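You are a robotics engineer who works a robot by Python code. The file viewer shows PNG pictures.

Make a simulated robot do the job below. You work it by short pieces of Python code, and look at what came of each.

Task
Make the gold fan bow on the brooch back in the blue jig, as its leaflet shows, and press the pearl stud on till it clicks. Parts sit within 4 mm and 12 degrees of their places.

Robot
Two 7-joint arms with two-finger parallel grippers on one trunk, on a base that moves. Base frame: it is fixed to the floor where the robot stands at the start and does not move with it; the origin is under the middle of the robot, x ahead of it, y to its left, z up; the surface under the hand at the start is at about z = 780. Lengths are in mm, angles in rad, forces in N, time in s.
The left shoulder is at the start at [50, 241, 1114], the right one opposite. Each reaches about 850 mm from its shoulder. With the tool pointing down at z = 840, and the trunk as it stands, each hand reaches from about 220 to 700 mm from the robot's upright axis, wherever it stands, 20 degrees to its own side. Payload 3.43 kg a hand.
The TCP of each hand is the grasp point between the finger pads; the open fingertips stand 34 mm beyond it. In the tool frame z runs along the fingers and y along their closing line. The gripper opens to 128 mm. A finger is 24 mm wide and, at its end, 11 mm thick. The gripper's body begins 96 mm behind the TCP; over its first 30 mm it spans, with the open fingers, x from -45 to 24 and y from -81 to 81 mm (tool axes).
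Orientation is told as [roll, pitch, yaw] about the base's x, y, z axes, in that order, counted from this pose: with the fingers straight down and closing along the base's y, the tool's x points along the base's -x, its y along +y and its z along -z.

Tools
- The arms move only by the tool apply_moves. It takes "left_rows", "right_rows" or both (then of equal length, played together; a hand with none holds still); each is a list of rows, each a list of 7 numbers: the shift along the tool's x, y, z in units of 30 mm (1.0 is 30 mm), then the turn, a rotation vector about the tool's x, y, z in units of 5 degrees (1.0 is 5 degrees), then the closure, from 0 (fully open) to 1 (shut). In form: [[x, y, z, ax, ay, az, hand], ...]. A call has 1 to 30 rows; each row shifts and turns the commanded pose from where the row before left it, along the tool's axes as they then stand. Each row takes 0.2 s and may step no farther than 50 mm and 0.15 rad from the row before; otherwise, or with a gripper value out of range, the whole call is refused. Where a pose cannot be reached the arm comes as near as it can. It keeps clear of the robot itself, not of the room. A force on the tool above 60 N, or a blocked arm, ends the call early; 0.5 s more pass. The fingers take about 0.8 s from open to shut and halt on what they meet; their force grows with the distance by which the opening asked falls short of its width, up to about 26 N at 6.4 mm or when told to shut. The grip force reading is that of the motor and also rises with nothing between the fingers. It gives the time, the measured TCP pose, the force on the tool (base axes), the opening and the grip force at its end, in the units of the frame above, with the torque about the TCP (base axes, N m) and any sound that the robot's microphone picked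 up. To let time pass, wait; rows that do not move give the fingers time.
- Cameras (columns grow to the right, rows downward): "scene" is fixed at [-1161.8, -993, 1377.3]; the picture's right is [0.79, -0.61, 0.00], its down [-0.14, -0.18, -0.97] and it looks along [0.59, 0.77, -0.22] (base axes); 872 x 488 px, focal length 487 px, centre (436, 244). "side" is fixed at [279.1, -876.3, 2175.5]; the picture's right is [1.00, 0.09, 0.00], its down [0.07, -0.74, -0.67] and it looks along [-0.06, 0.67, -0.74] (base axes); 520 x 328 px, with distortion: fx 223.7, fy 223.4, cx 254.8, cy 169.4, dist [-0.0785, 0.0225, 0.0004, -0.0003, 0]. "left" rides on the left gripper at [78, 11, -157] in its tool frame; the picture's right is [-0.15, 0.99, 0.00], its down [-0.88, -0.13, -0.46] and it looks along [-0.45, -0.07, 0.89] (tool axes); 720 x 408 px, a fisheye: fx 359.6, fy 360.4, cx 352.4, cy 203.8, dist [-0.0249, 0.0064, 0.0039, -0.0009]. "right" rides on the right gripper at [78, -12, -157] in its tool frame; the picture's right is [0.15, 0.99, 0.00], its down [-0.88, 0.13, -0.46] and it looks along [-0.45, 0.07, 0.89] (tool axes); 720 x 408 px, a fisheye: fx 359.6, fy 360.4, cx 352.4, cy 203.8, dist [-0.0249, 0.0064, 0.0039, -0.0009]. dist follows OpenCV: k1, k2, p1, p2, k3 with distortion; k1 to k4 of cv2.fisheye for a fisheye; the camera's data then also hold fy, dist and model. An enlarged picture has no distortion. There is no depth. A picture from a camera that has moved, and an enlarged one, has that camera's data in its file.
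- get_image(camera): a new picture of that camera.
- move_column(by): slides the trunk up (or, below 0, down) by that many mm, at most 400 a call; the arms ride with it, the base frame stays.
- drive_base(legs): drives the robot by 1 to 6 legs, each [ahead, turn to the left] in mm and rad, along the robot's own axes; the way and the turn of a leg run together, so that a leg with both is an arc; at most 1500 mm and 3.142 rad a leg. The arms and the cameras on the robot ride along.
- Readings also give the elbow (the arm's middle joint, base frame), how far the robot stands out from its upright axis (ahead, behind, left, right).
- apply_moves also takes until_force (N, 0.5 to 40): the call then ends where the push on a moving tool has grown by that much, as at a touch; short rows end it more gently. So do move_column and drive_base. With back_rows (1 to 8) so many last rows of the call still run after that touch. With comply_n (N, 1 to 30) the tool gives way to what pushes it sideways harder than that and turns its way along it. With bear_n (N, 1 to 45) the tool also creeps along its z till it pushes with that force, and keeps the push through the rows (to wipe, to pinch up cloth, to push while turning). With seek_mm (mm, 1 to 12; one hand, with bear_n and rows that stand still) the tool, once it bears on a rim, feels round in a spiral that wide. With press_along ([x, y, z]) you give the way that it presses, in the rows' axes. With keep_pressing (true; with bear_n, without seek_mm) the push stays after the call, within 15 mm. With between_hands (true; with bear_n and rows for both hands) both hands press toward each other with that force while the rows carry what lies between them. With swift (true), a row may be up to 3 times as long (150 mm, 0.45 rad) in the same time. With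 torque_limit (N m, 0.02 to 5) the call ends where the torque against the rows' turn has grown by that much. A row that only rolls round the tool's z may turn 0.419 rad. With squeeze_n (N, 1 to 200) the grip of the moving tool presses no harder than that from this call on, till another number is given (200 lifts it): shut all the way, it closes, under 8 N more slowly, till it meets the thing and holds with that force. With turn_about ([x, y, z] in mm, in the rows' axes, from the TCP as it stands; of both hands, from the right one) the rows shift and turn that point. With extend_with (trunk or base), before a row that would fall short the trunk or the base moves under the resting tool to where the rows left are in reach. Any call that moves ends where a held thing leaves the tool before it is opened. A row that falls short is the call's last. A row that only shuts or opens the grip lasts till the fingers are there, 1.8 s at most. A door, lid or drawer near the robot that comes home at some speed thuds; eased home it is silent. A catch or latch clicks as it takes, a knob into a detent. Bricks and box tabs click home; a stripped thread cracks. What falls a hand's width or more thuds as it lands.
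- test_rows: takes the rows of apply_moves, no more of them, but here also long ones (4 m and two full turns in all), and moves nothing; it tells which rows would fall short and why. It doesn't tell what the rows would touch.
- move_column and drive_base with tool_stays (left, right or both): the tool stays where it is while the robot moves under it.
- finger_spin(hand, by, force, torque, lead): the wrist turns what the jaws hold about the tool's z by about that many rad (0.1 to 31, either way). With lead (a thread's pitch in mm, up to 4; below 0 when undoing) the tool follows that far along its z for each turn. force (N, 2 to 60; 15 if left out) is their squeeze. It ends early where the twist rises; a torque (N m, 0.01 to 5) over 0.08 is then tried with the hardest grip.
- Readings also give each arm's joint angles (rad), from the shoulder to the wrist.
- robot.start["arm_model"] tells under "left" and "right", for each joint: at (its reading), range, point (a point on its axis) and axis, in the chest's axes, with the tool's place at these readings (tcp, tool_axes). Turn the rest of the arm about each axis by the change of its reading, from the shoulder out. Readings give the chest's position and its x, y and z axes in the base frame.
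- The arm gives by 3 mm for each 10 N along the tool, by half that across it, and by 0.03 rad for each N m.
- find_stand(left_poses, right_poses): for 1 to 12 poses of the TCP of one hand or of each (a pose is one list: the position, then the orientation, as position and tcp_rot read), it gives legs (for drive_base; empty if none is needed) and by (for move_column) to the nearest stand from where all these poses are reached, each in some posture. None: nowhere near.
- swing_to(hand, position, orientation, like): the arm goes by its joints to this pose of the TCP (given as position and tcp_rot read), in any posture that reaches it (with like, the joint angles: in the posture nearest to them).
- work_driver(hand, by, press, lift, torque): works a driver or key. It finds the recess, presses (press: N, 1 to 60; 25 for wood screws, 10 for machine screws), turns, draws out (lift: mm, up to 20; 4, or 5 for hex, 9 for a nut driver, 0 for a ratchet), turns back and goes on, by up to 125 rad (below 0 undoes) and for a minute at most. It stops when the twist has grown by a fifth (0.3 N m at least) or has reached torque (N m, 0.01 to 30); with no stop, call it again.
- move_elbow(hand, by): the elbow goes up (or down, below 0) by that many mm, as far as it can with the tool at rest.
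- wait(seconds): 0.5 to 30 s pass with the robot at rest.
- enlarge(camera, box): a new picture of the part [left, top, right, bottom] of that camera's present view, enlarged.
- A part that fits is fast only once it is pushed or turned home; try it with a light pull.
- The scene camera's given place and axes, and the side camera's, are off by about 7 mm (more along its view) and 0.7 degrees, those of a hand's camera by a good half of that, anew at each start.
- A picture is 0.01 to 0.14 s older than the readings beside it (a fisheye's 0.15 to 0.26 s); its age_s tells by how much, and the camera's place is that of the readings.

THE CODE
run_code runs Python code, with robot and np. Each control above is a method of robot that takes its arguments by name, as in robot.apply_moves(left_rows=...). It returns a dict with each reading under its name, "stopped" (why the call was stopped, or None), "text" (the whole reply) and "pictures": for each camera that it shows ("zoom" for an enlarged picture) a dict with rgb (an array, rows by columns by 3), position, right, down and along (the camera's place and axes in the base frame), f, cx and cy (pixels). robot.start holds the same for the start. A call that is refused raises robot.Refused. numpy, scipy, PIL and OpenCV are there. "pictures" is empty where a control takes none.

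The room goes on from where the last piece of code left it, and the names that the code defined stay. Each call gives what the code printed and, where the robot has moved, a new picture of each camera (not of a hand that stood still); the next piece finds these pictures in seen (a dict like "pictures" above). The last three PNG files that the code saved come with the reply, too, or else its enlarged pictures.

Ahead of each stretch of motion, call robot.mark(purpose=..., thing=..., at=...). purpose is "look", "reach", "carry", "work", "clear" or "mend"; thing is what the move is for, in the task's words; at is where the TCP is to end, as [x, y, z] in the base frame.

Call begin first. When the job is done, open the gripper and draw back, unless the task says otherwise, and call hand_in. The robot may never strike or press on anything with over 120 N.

Request:
begin()

```text
The code runs in /workdir/runs/start0.
t: 0.0
left_position: [372.3, 235.4, 1058.9]
left_tcp_rot: [0.0, -0.002, 0.002]
left_ft_force: [-0.6, 0.0, 0.2]
left_torque: [0.03, -0.03, 0.04]
left_opening: 128.0
left_grip_force: 0.0
left_joint angles: [2.032, 0.949, -1.51, 1.974, 2.002, -1.854, 1.098]
left_elbow: [226.7, 481.1, 1202.9]
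right_position: [435.4, -59.3, 1033.6]
right_tcp_rot: [0.001, 0.0, -0.001]
right_ft_force: [-0.7, -0.3, 0.1]
right_torque: [0.0, 0.0, -0.01]
right_opening: 127.9
right_grip_force: 0.1
right_joint angles: [1.794, 0.354, -1.363, 1.597, -1.346, 1.845, -1.847]
right_elbow: [339.6, -327.6, 1184.4]
trunk travel left (down, up): [-285.0, 116.0]
robot x, y, heading: [-0.9, -0.6, 0.001]
stands out: [481.0, 280.0, 544.0, 394.0]
chest position: [0.6, -0.0, 1114.0]
chest axes: [[1.0, 0.0, 0.0], [0.0, 1.0, 0.0], [0.0, 0.0, 1.0]]
at 0 s; pictures: scene, right, left, side
```

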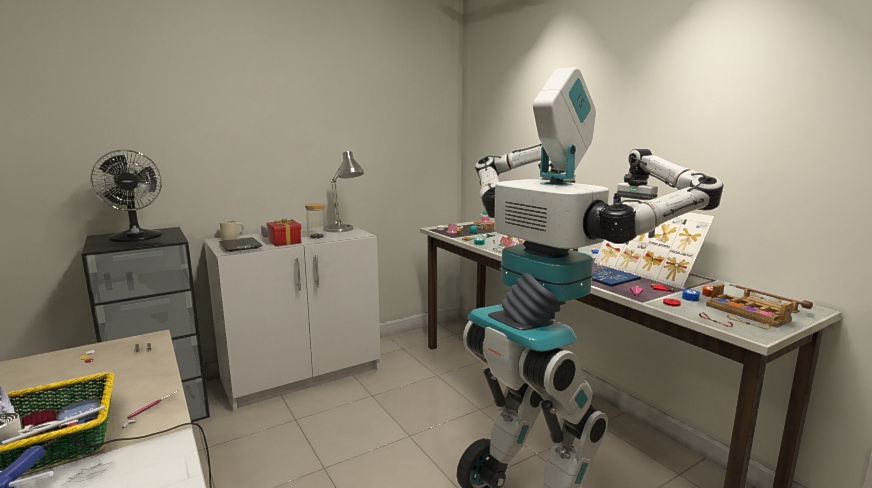

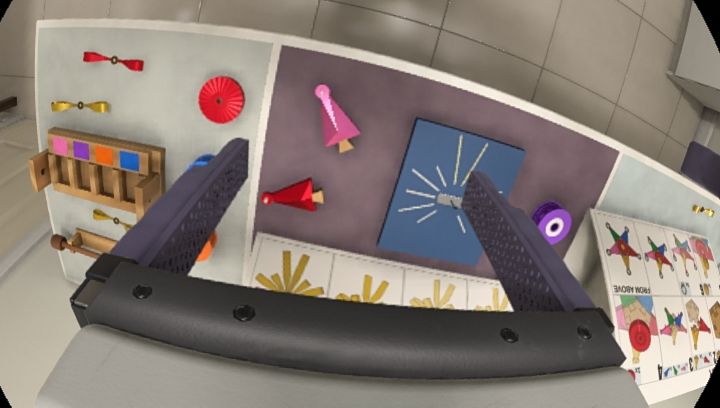

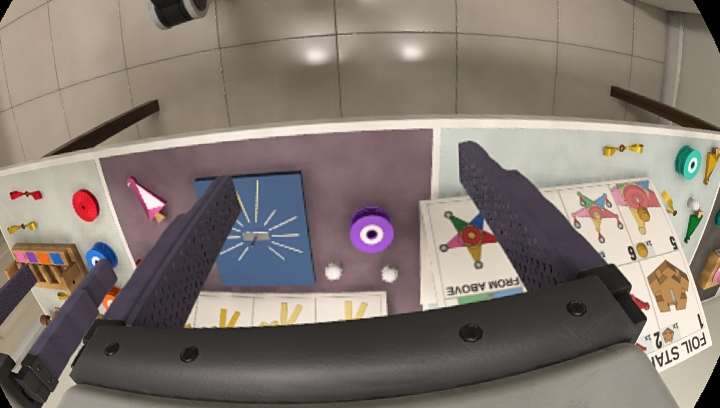

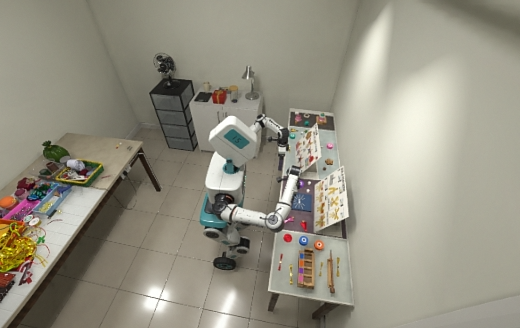

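```python
from PIL import Image
import cv2, os
def save(rgb,name): Image.fromarray(rgb).save(name)
def zoom(cam,box,name):
    r=robot.enlarge(camera=cam,box=box)
    p=r['pictures']['zoom']; save(p['rgb'],name); print(name,p['rgb'].shape,p['f']); return p
z1=zoom('scene',[590,200,730,300],'a.png')
z2=zoom('side',[295,155,365,245],'b.png')
z3=zoom('side',[260,95,370,315],'c.png')
print(robot.start.keys()); print({k:v for k,v in robot.start['pictures']['right'].items() if k!='rgb'})
```

```text
a.png (488, 872, 3) 2374.7
b.png (327, 520, 3) 792.4
c.png (327, 520, 3) 319.1
dict_keys(['stopped', 'text', 't', 'left_position', 'left_tcp_rot', 'left_ft_force', 'left_torque', 'left_opening', 'left_grip_force', 'left_joint angles', 'left_elbow', 'right_position', 'right_tcp_rot', 'right_ft_force', 'right_torque', 'right_opening', 'right_grip_force', 'right_joint angles', 'right_elbow', 'trunk travel left (down, up)', 'robot x, y, heading', 'stands out', 'chest position', 'chest axes', 'pictures', 'arm_model'])
{'position': array([ 357. ,  -69.7, 1191. ]), 'right': array([-1.463e-01,  9.893e-01,  6.000e-04]), 'down': array([0.8805, 0.13  , 0.4558]), 'along': array([ 0.4509,  0.0672, -0.89  ]), 'f': 359.6, 'cx': 352.4, 'cy': 203.8, 'fy': 360.4, 'dist': array([-0.0249,  0.0064,  0.0039, -0.0009]), 'model': 'fisheye', 'age_s': 0.179}
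at 0 s; pictures: a.png, b.png, c.png
```

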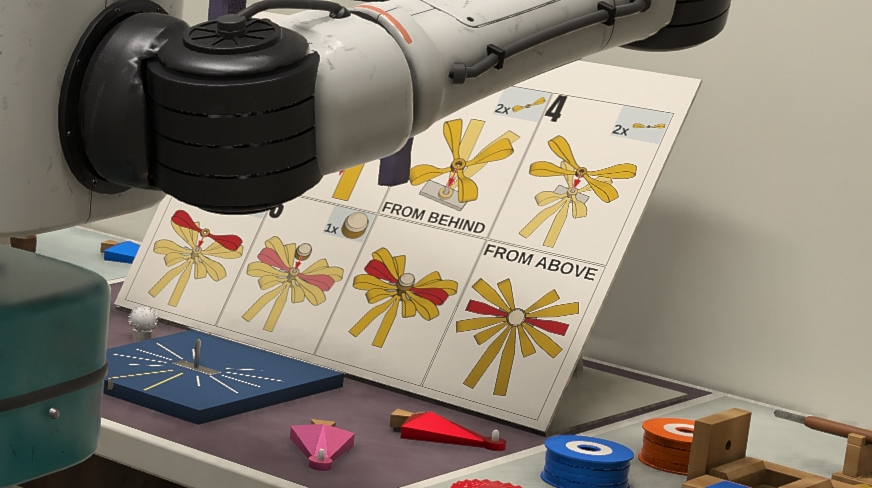

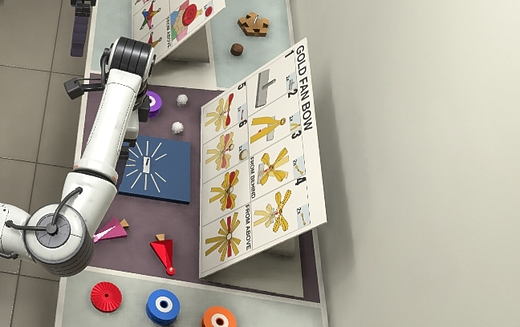

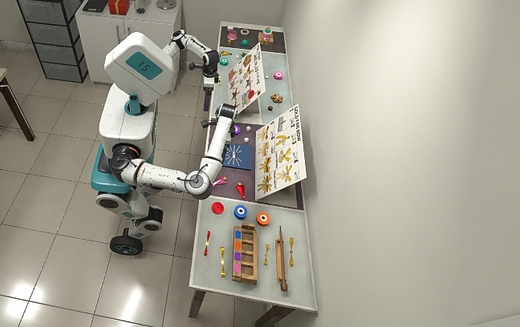

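```python
z1=zoom('side',[325,166,351,196],'a.png')
z2=zoom('side',[325,192,351,222],'b.png')
z3=zoom('side',[312,178,335,230],'c.png')
for n in 'abc':
    im=Image.open(n+'.png'); im=im.rotate(90,expand=True); im=im.resize((im.width*2,im.height*2),Image.LANCZOS); im.save(n+'.png')
```

```text
a.png (327, 520, 3) 2402.9
b.png (327, 520, 3) 2374.9
c.png (327, 520, 3) 1382.3
at 0 s; pictures: a.png, b.png, c.png
```

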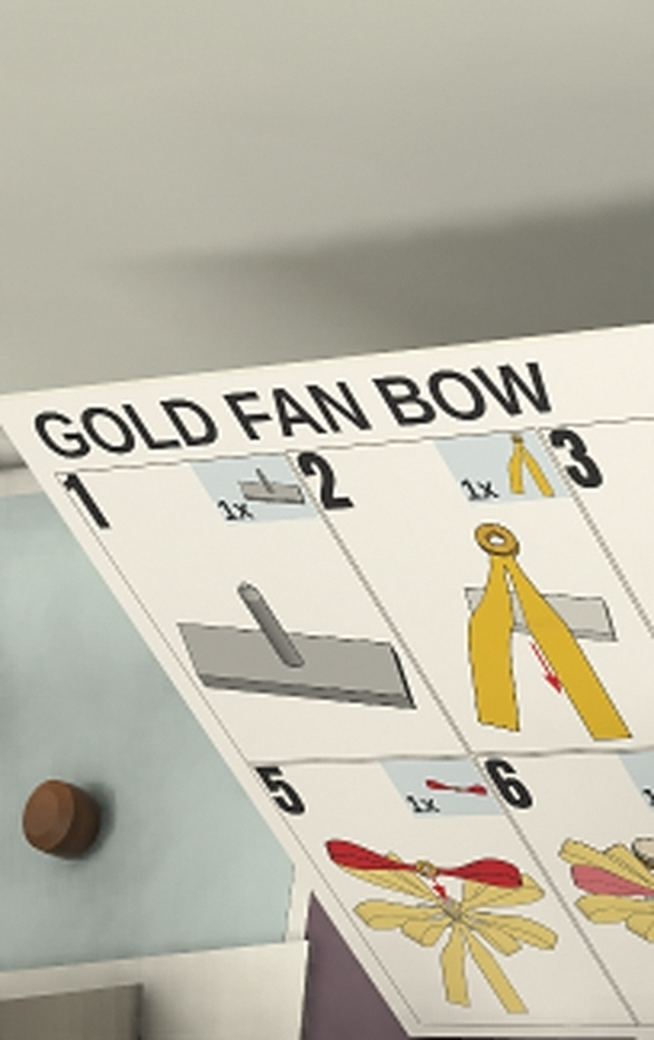

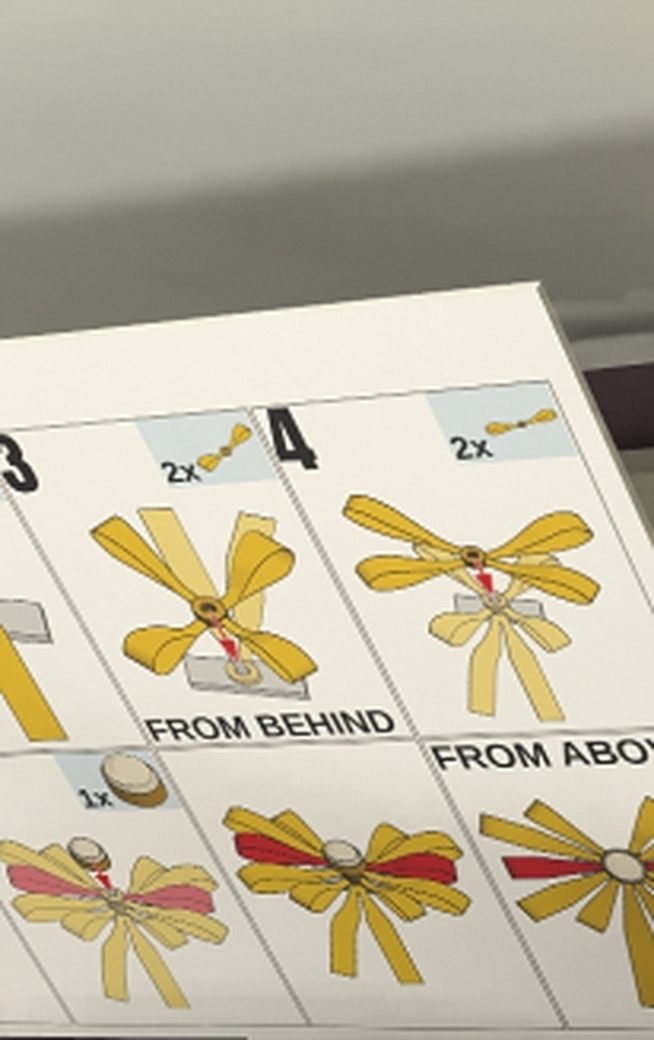

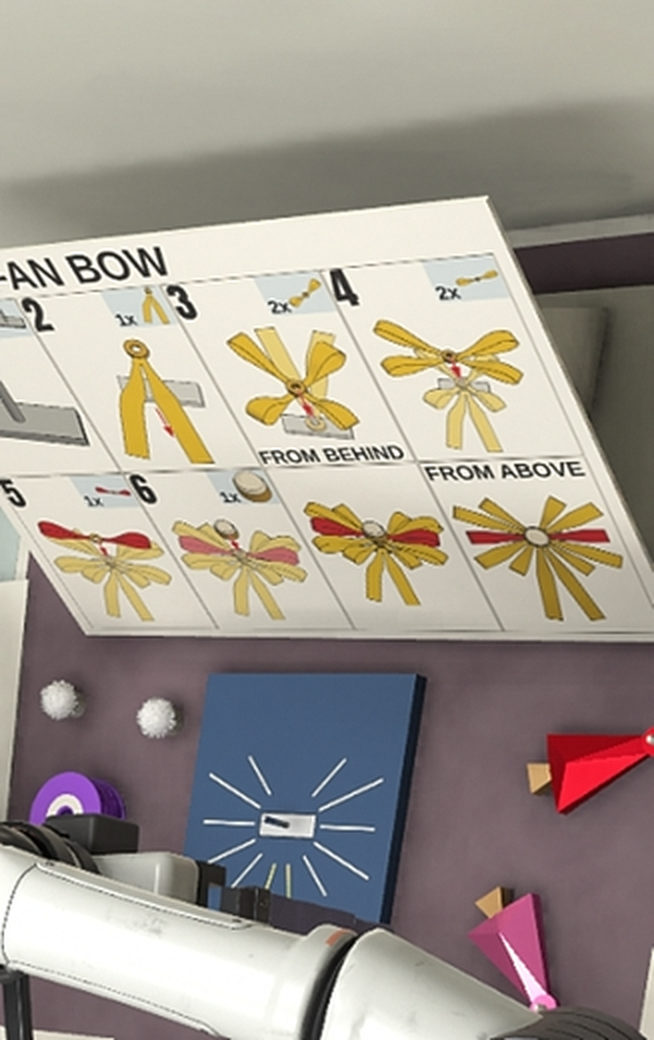

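```python
z1=zoom('scene',[645,213,715,253],'a.png')
z2=zoom('scene',[598,235,655,275],'b.png')
z3=zoom('scene',[640,245,700,290],'c.png')
```

```text
a.png (488, 872, 3) 5936.7
b.png (488, 872, 3) 5936.7
c.png (488, 872, 3) 5277.0
at 0 s; pictures: a.png, b.png, c.png
```

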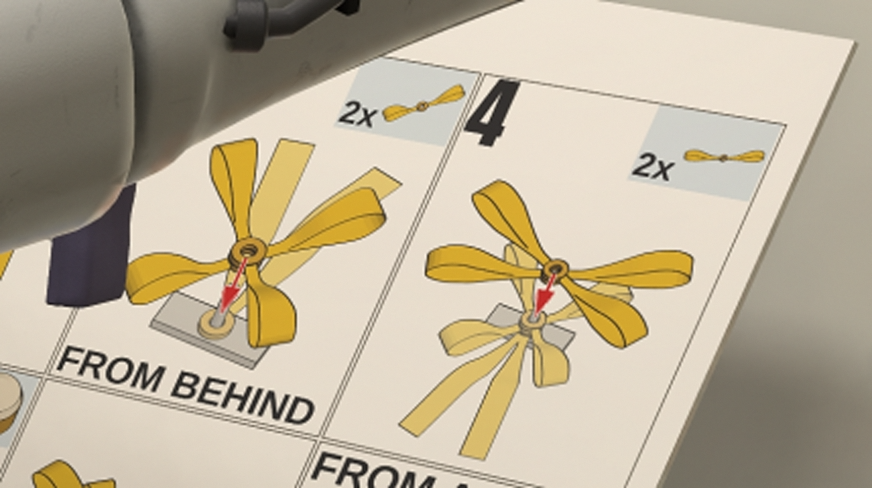

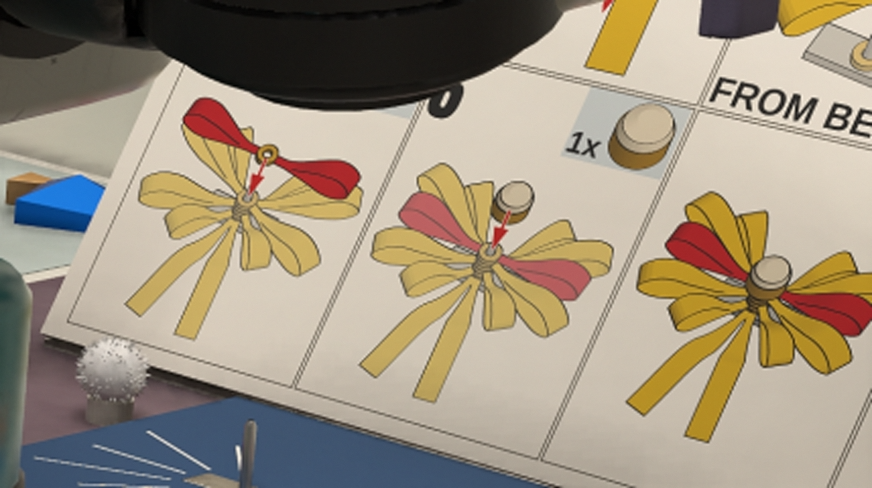

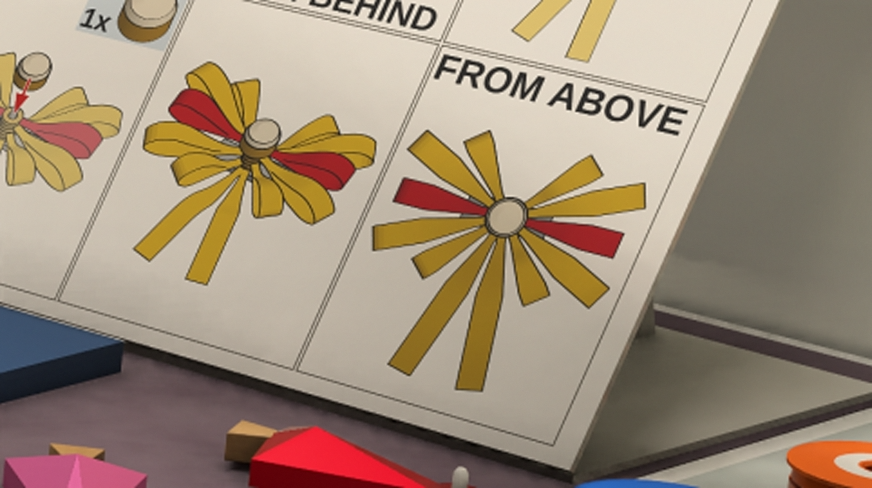

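```python
z1=zoom('side',[265,228,360,310],'a.png')
z2=zoom('side',[280,105,345,180],'b.png')
z3=zoom('scene',[415,205,535,265],'c.png')
for n in 'ab':
    im=Image.open(n+'.png'); im=im.resize((im.width*2,im.height*2),Image.LANCZOS); im.save(n+'.png')
```

```text
a.png (327, 520, 3) 832.8
b.png (327, 520, 3) 957.7
c.png (488, 872, 3) 3536.0
at 0 s; pictures: c.png, a.png, b.png
```

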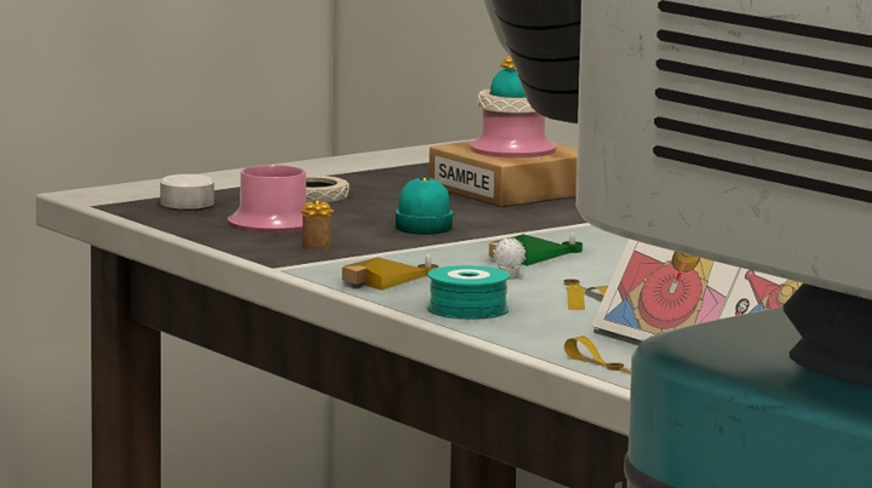

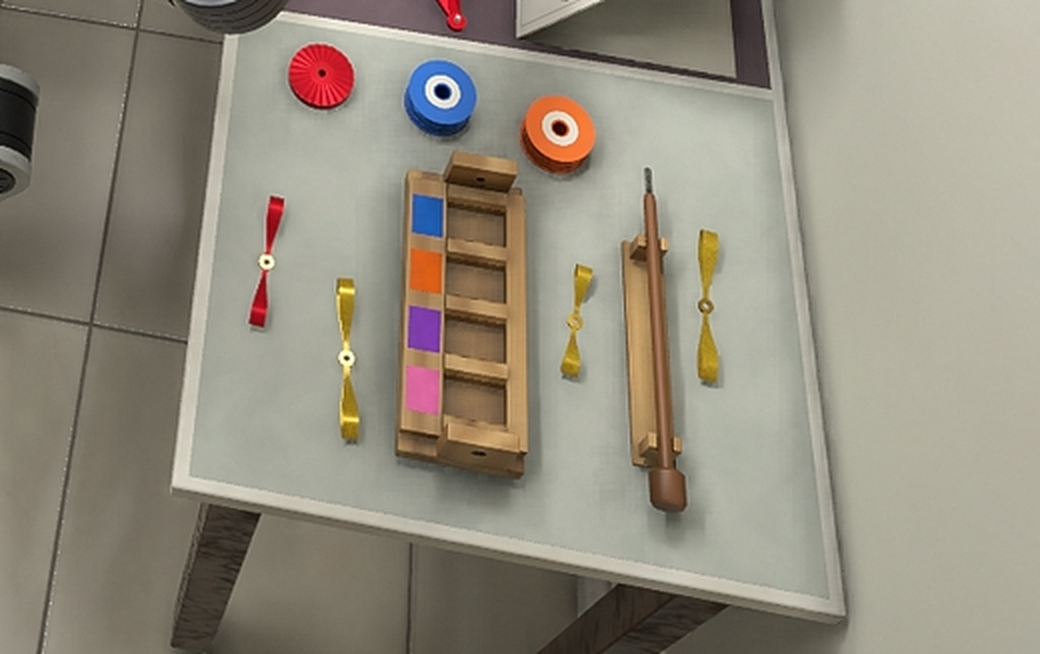

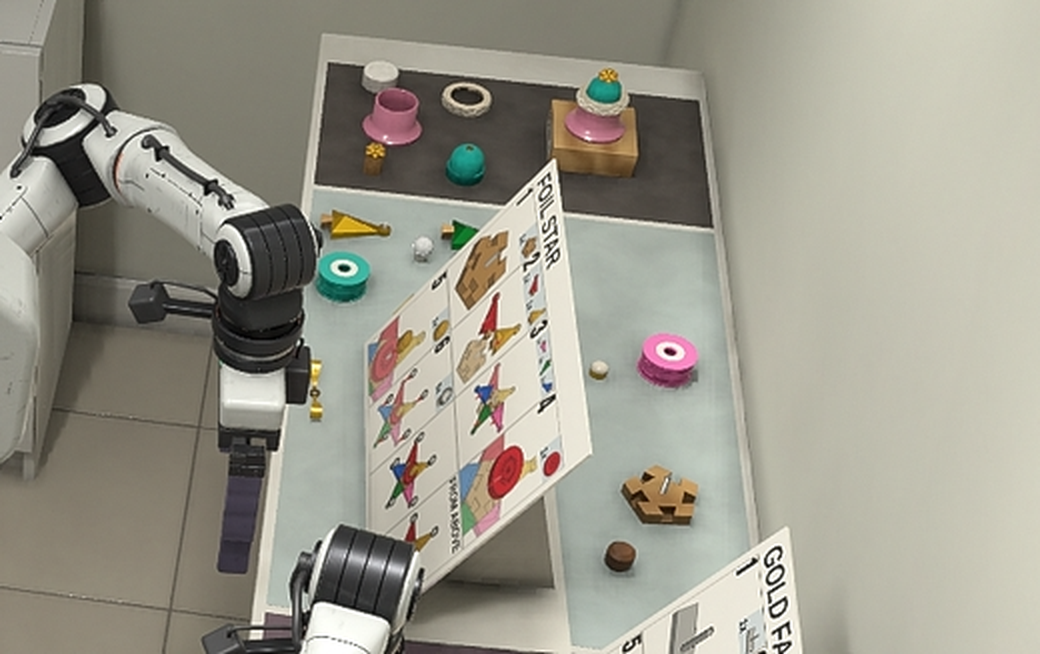

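```python
z1=zoom('left',[580,120,720,300],'a.png')
z2=zoom('right',[30,20,260,150],'b.png')
z3=zoom('scene',[680,270,845,350],'c.png')
```

```text
a.png (720, 720, 3) 692.5
b.png (720, 720, 3) 579.5
c.png (488, 872, 3) 2571.7
at 0 s; pictures: a.png, b.png, c.png
```

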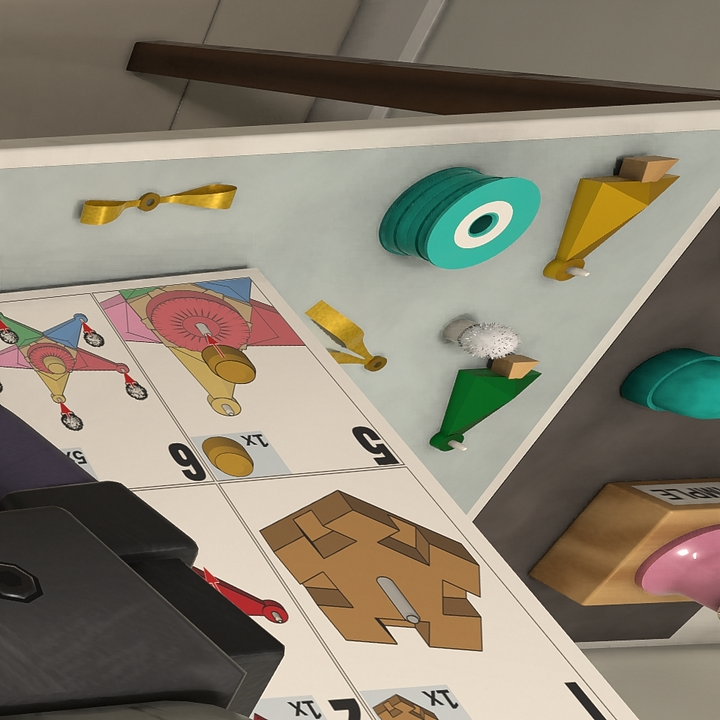

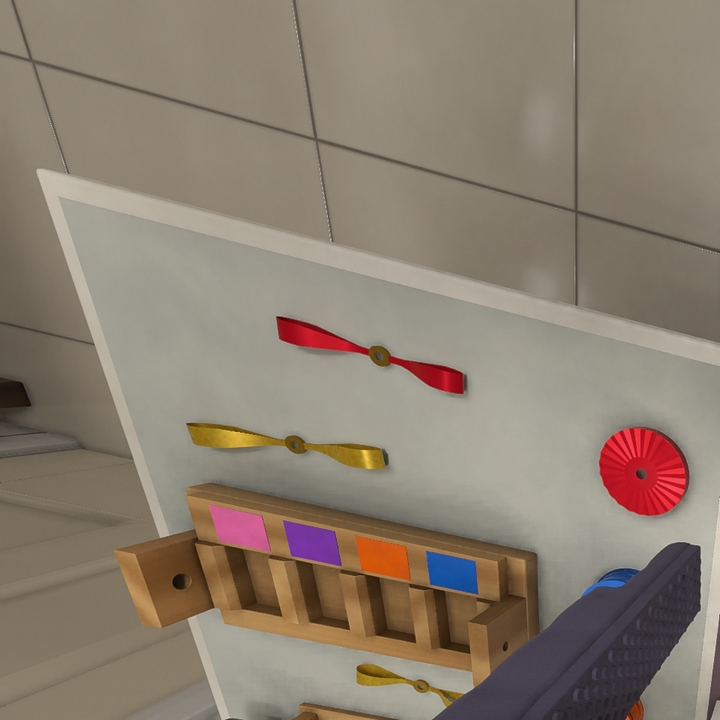

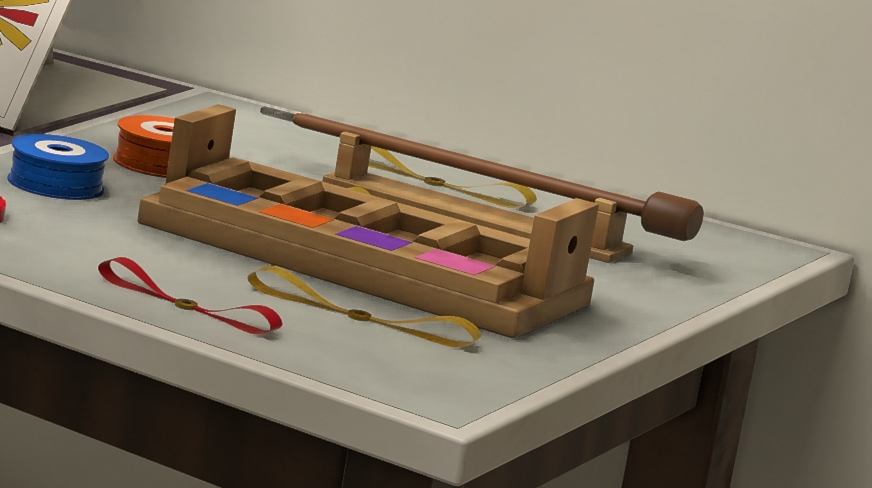

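```python
from scipy.spatial.transform import Rotation as Rot
np.set_printoptions(precision=2,suppress=True,linewidth=150)
def ray(p,u,v):
    f=p['f']; fy=p.get('fy',f)
    if p.get('dist') is not None:
        K=np.array([[f,0,p['cx']],[0,fy,p['cy']],[0,0,1.]])
        pt=np.array([[[u,v]]],float)
        if p.get('model')=='fisheye': x,y=cv2.fisheye.undistortPoints(pt,K,np.array(p['dist'],float))[0,0]
        else: x,y=cv2.undistortPoints(pt,K,np.array(p['dist'],float))[0,0]
    else: x=(u-p['cx'])/f; y=(v-p['cy'])/fy
    d=x*np.array(p['right'])+y*np.array(p['down'])+np.array(p['along'])
    return np.array(p['position'],float),d/np.linalg.norm(d)
def onz(p,u,v,z):
    o,d=ray(p,u,v); return o+d*(z-o[2])/d[2]
def proj(p,P):
    P=np.atleast_2d(P).astype(float)-np.array(p['position'])
    M=np.array([p['right'],p['down'],p['along']]).T
    C=np.linalg.solve(M,P.T).T
    f=p['f']; fy=p.get('fy',f)
    x=C[:,0]/C[:,2]; y=C[:,1]/C[:,2]
    if p.get('dist') is not None:
        k=p['dist']; r=np.hypot(x,y)+1e-12
        if p.get('model')=='fisheye':
            t=np.arctan(r); td=t*(1+k[0]*t**2+k[1]*t**4+k[2]*t**6+k[3]*t**8); x=x*td/r; y=y*td/r
        else:
            s=1+k[0]*r**2+k[1]*r**4+k[4]*r**6
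            x,y=x*s+2*k[2]*x*y+k[3]*(r*r+2*x*x), y*s+k[2]*(r*r+2*y*y)+2*k[3]*x*y
    return np.c_[x*f+p['cx'],y*fy+p['cy']]
def tri(rays):
    A=np.zeros((3,3));b=np.zeros(3)
    for o,d in rays:
        M=np.eye(3)-np.outer(d,d);A+=M;b+=M@o
    X=np.linalg.solve(A,b)
    return X,[round(float(np.linalg.norm(np.cross(X-o,d))),2) for o,d in rays]
def ortho(p,x0,x1,y0,y1,z,s,name=None,grid=50):
    # picture: up=+x, right=-y
    H=int((x1-x0)*s);W=int((y1-y0)*s)
    jj,ii=np.meshgrid(np.arange(W),np.arange(H))
    P=np.c_[(x1-ii/s).ravel(),(y1-jj/s).ravel(),np.full(H*W,z)]
    uv=proj(p,P).astype(np.float32)
    im=cv2.remap(p['rgb'],uv[:,0].reshape(H,W),uv[:,1].reshape(H,W),cv2.INTER_CUBIC)
    raw=im.copy()
    if grid:
        ov=im.copy()
        for x in np.arange(np.ceil(x0/grid)*grid,x1,grid):
            cv2.line(ov,(0,int((x1-x)*s)),(W,int((x1-x)*s)),(0,255,255),1); cv2.putText(im,str(int(x)),(2,int((x1-x)*s)-2),0,0.4,(255,0,0),1)
        for y in np.arange(np.ceil(y0/grid)*grid,y1,grid):
            cv2.line(ov,(int((y1-y)*s),0),(int((y1-y)*s),H),(0,255,255),1); cv2.putText(im,str(int(y)),(int((y1-y)*s)+2,10),0,0.4,(255,0,0),1)
        im=cv2.addWeighted(im,0.75,ov,0.25,0)
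    if name: save(im,name)
    return raw
sR=robot.enlarge(camera='side',box=[265,228,360,310])['pictures']['zoom']
sL=robot.enlarge(camera='side',box=[280,105,345,180])['pictures']['zoom']
sM=robot.enlarge(camera='side',box=[280,165,355,240])['pictures']['zoom']
ortho(sR,330,950,-900,-200,780,1.3,'a.png')
ortho(sM,330,950,-300,400,780,1.3,'b.png')
ortho(sL,330,950,250,1150,780,1.1,'c.png');
```

```text
at 0 s; pictures: a.png, b.png, c.png
```

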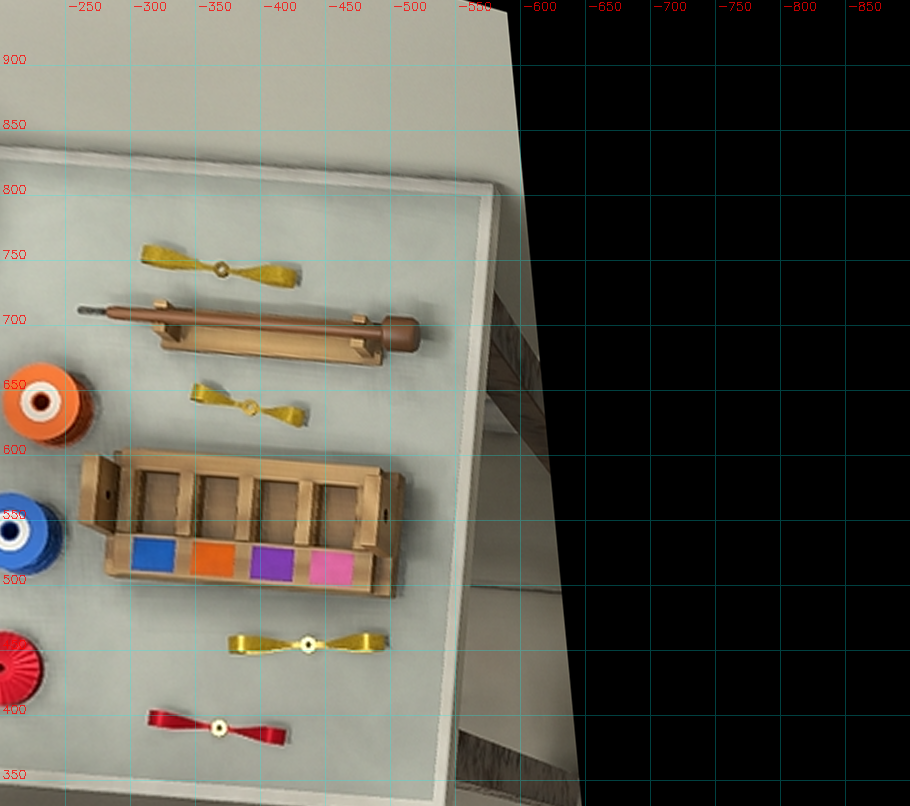

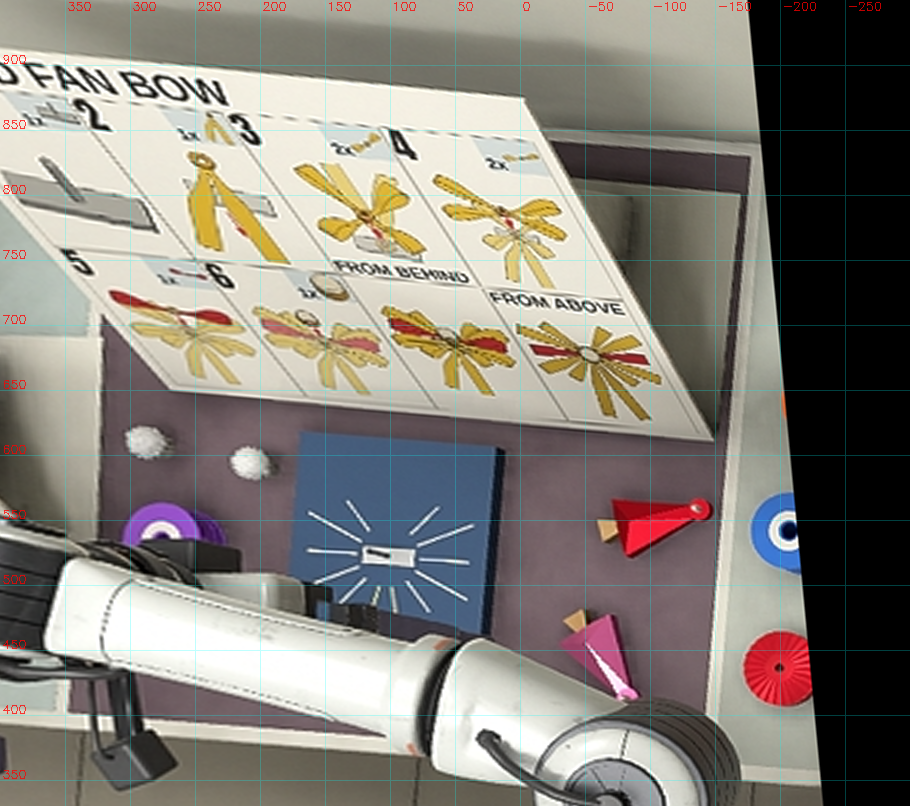

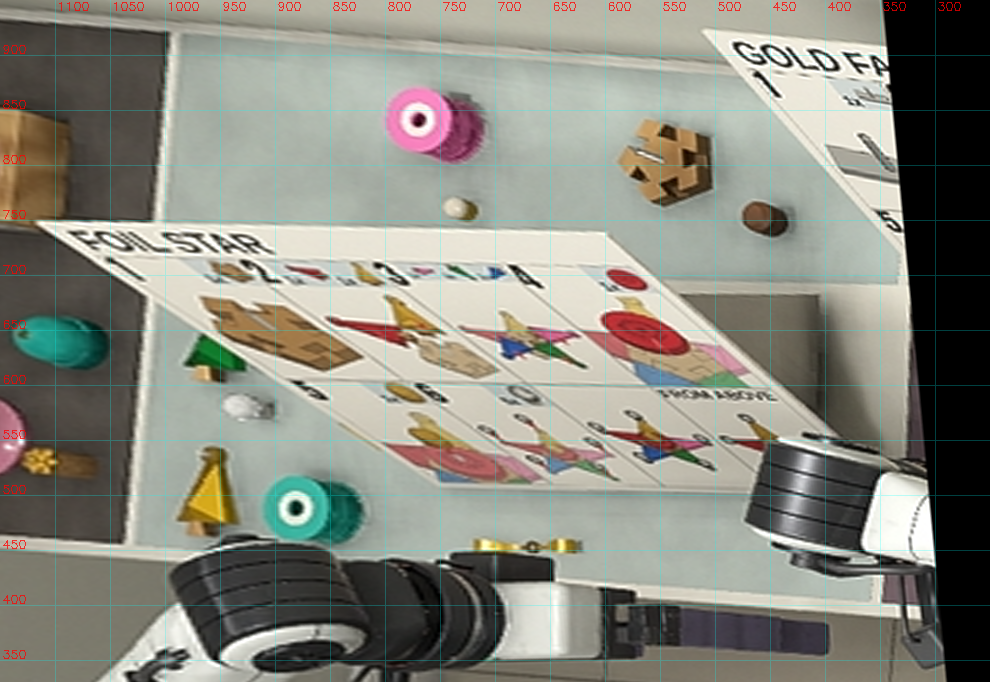

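```python
jL=zoom('left',[190,165,320,295],'a.png')
jR=zoom('right',[375,110,535,270],'b.png')
jS=zoom('scene',[592,258,642,288],'c.png')
```

```text
a.png (720, 720, 3) 1757.4
b.png (720, 720, 3) 1402.6
c.png (488, 872, 3) 7785.8
at 0 s; pictures: a.png, b.png, c.png
```

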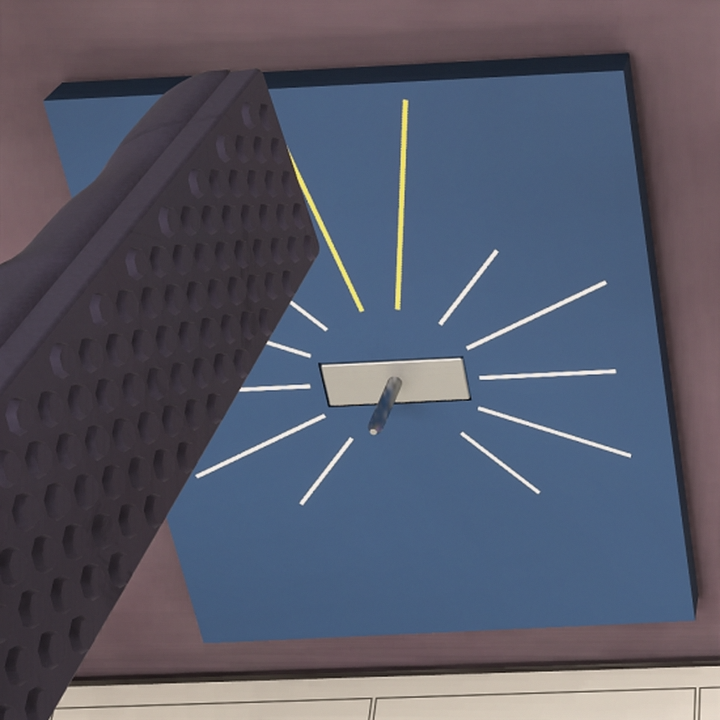

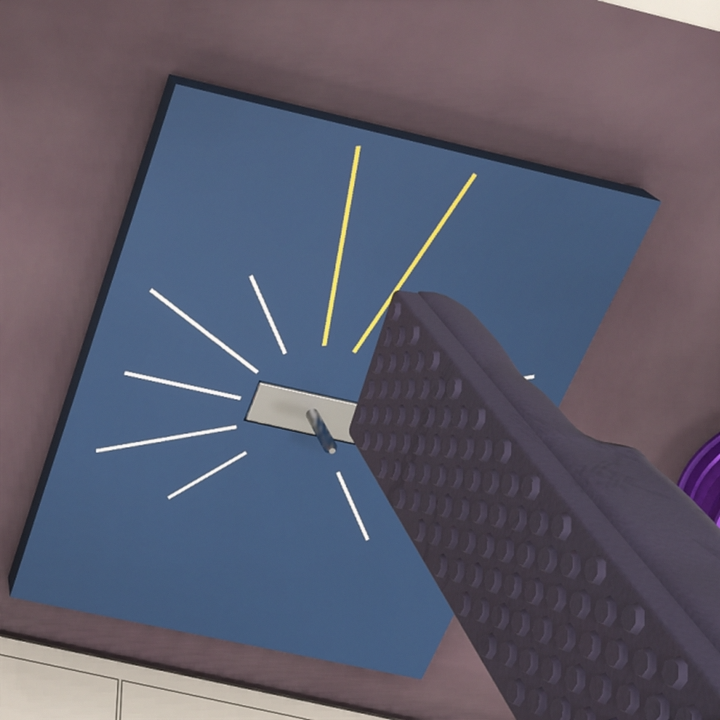

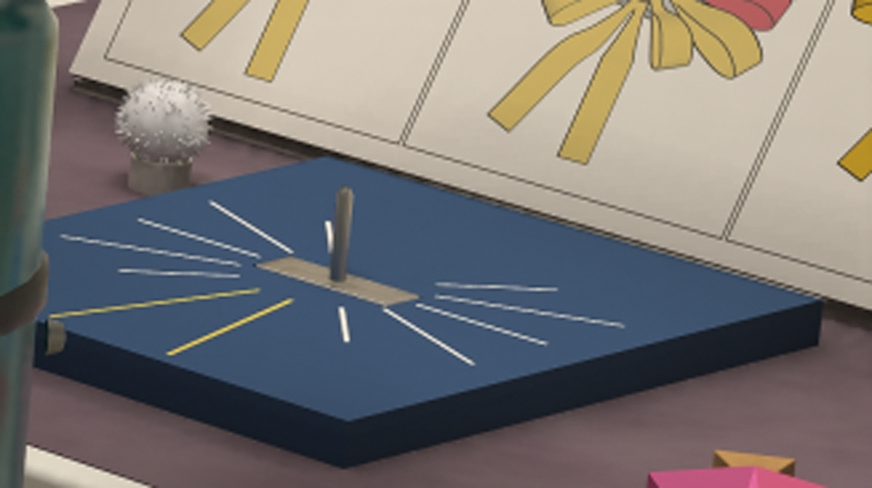

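```python
tL=zoom('left',[645,180,695,230],'a.png')
shL=zoom('left',[595,122,651,178],'b.png')
tS=zoom('scene',[480,235,515,260],'c.png')
```

```text
a.png (720, 720, 3) 1920.8
b.png (720, 720, 3) 2134.5
c.png (488, 872, 3) 7785.8
at 0 s; pictures: a.png, b.png, c.png
```

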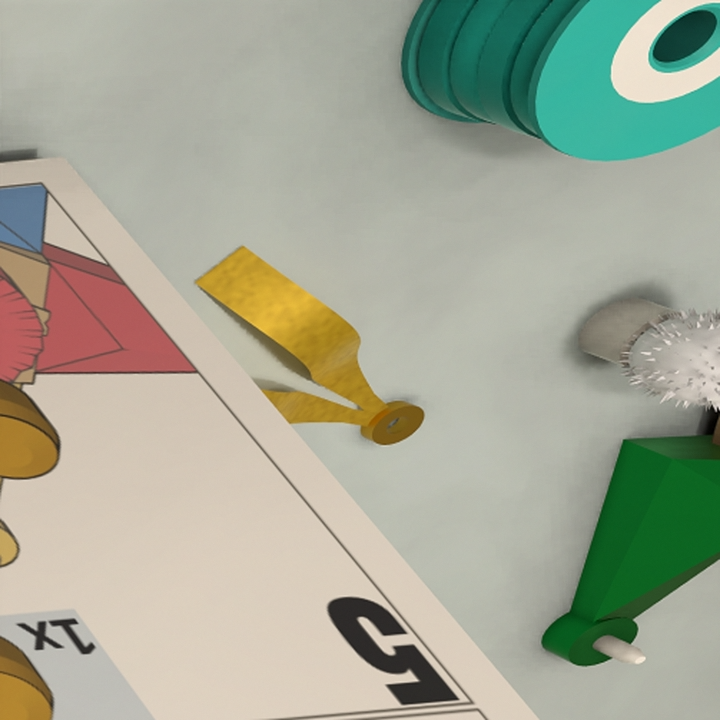

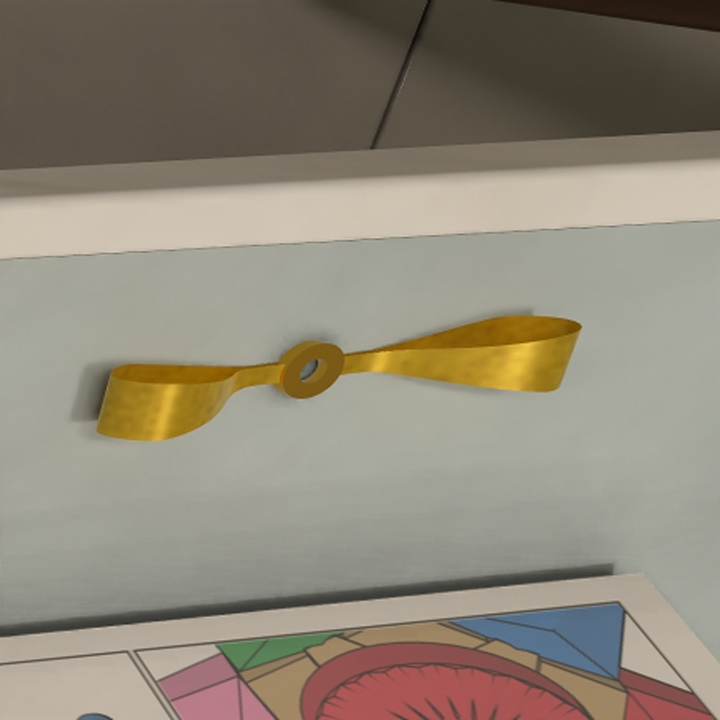

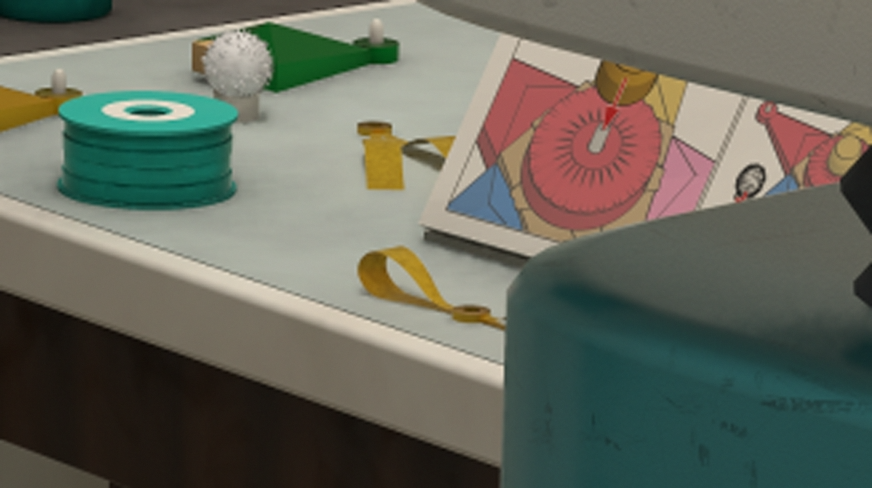

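```python
rR=zoom('right',[45,35,150,125],'a.png')
rS=zoom('scene',[695,305,775,340],'b.png')
stS=zoom('side',[308,137,332,157],'c.png')
```

```text
a.png (720, 720, 3) 1048.5
b.png (488, 872, 3) 5304.1
c.png (327, 520, 3) 3203.9
at 0 s; pictures: a.png, b.png, c.png
```

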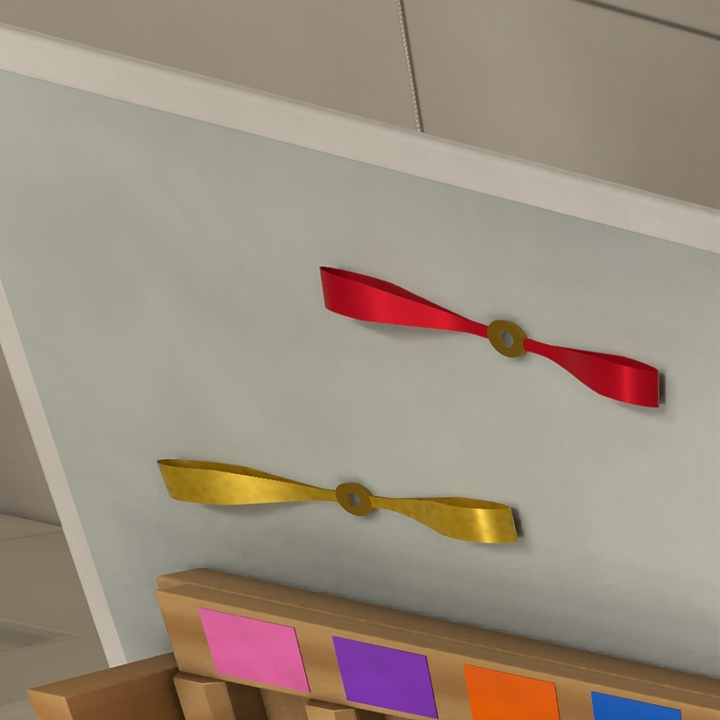

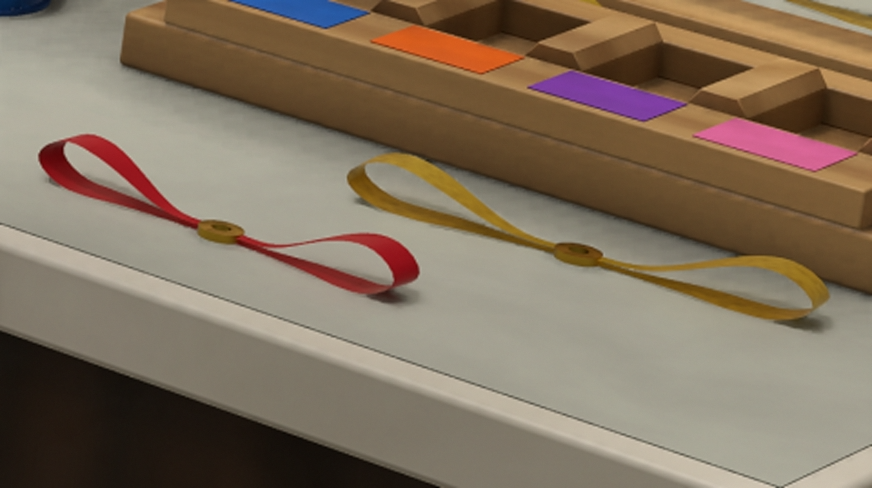

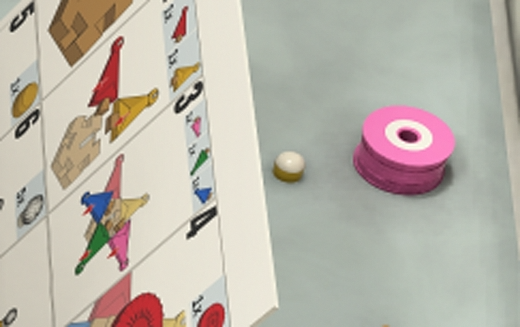

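```python
pairs={'postbase':((395,382),(312,413),(339,280)),'posttip':((373.5,431.5),(332,451),(345,188)),
'y1out':((405.5,100),(475,174),None),'y1in':((398,309),(354,352),(259,290)),'y2in':((362,311),(324.5,345),(292,300)),
'c_nr':((44,100),(175,84),(348,421)),'c_nl':((624,70),(659,201),None),'c_fr':((204,642),(12,597),(822,299)),'c_fl':((694,619),(421,679),(328,156)),
'w1':((197,476),(96,451),(625,326)),'w2':((301,504),(168,498),(558,289)),'w3':((539,493),(367.5,540),None)}
for k,(a,b,c) in pairs.items():
    X,e=tri([ray(jL,*a),ray(jR,*b)]); s=''
    if c: s=tri([ray(jL,*a),ray(jR,*b),ray(jS,*c)])
    print(k,X,e,s)
print('tail ring',onz(tL,397,423,783),tri([ray(tL,397,423),ray(tS,374,126)]))
print('tail end',onz(tL,195,283,780),onz(tL,243,246,780),tri([ray(tL,195,283),ray(tS,403,188)]),tri([ray(tL,243,246),ray(tS,367,189)]))
print('short ring',onz(shL,314,371,783),tri([ray(shL,314,371),ray(tS,470,311)]))
print('red',onz(rR,506,338,783),tri([ray(rR,506,338),ray(rS,220,229)]))
print('gold',onz(rR,353,499,783),tri([ray(rR,353,499),ray(rS,578,251)]))
print('stud',onz(stS,289,172,783))
print('leaflet corner',tri([ray(tL,63,158),ray(tS,422,226)]))
ortho(jL,420,620,0,200,792,4,'a.png',10)
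ortho(jR,420,620,0,200,792,4,'b.png',10)
ortho(tL,450,700,700,1000,783,3,'c.png',25);
```

```text
postbase [530.07  79.11 811.33] [1.64, 1.64] (array([532.04,  75.08, 814.74]), [5.03, 5.55, 9.57])
posttip [530.62  79.15 834.49] [1.55, 1.55] (array([532.28,  75.26, 838.32]), [5.08, 5.3, 9.32])
y1out [450.47 103.68 810.57] [1.01, 1.01] 
y1in [508.39  85.88 811.04] [1.36, 1.36] (array([509.96,  82.19, 814.8 ]), [4.91, 4.73, 8.66])
y2in [507.34  76.41 811.49] [1.41, 1.41] (array([509.22,  72.63, 814.67]), [4.79, 5.02, 8.88])
c_nr [437.5   14.48 811.8 ] [0.61, 0.61] (array([439.92,  10.83, 812.92]), [4.01, 4.62, 8.14])
c_nl [451.14 159.13 808.16] [1.13, 1.13] 
c_fr [608.05   0.54 813.68] [1.82, 1.82] (array([613.91,  -4.95, 812.53]), [3.85, 8.42, 11.85])
c_fl [622.87 143.73 810.19] [1.79, 1.79] (array([623.43, 139.1 , 815.89]), [5.98, 5.89, 10.64])
w1 [551.74  16.59 812.54] [1.52, 1.52] (array([555.55,  11.94, 813.13]), [4.26, 6.9, 10.59])
w2 [565.17  42.42 812.2 ] [1.68, 1.68] (array([568.36,  38.03, 813.97]), [4.62, 6.66, 10.54])
w3 [571.75 109.3  810.97] [1.76, 1.76] 
tail ring [626.48 842.35 783.  ] (array([593.85, 792.52, 824.83]), [5.45, 5.45])
tail end [578.58 779.18 780.  ] [569.48 786.98 780.  ] (array([550.94, 735.49, 820.93]), [4.82, 4.82]) (array([543.32, 743.94, 819.99]), [4.9, 4.9])
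short ring [479.34 648.18 783.  ] (array([463.51, 619.33, 817.64]), [2.89, 2.89])
red [ 401.96 -375.94  783.  ] (array([ 406.23, -379.76,  792.64]), [10.03, 10.03])
gold [ 465.51 -444.37  783.  ] (array([ 469.9 , -449.93,  791.13]), [10.7, 10.7])
stud [758.95 721.22 783.  ]
leaflet corner (array([513.48, 690.58, 823.08]), [3.3, 3.3])
at 0 s; pictures: a.png, b.png, c.png
```

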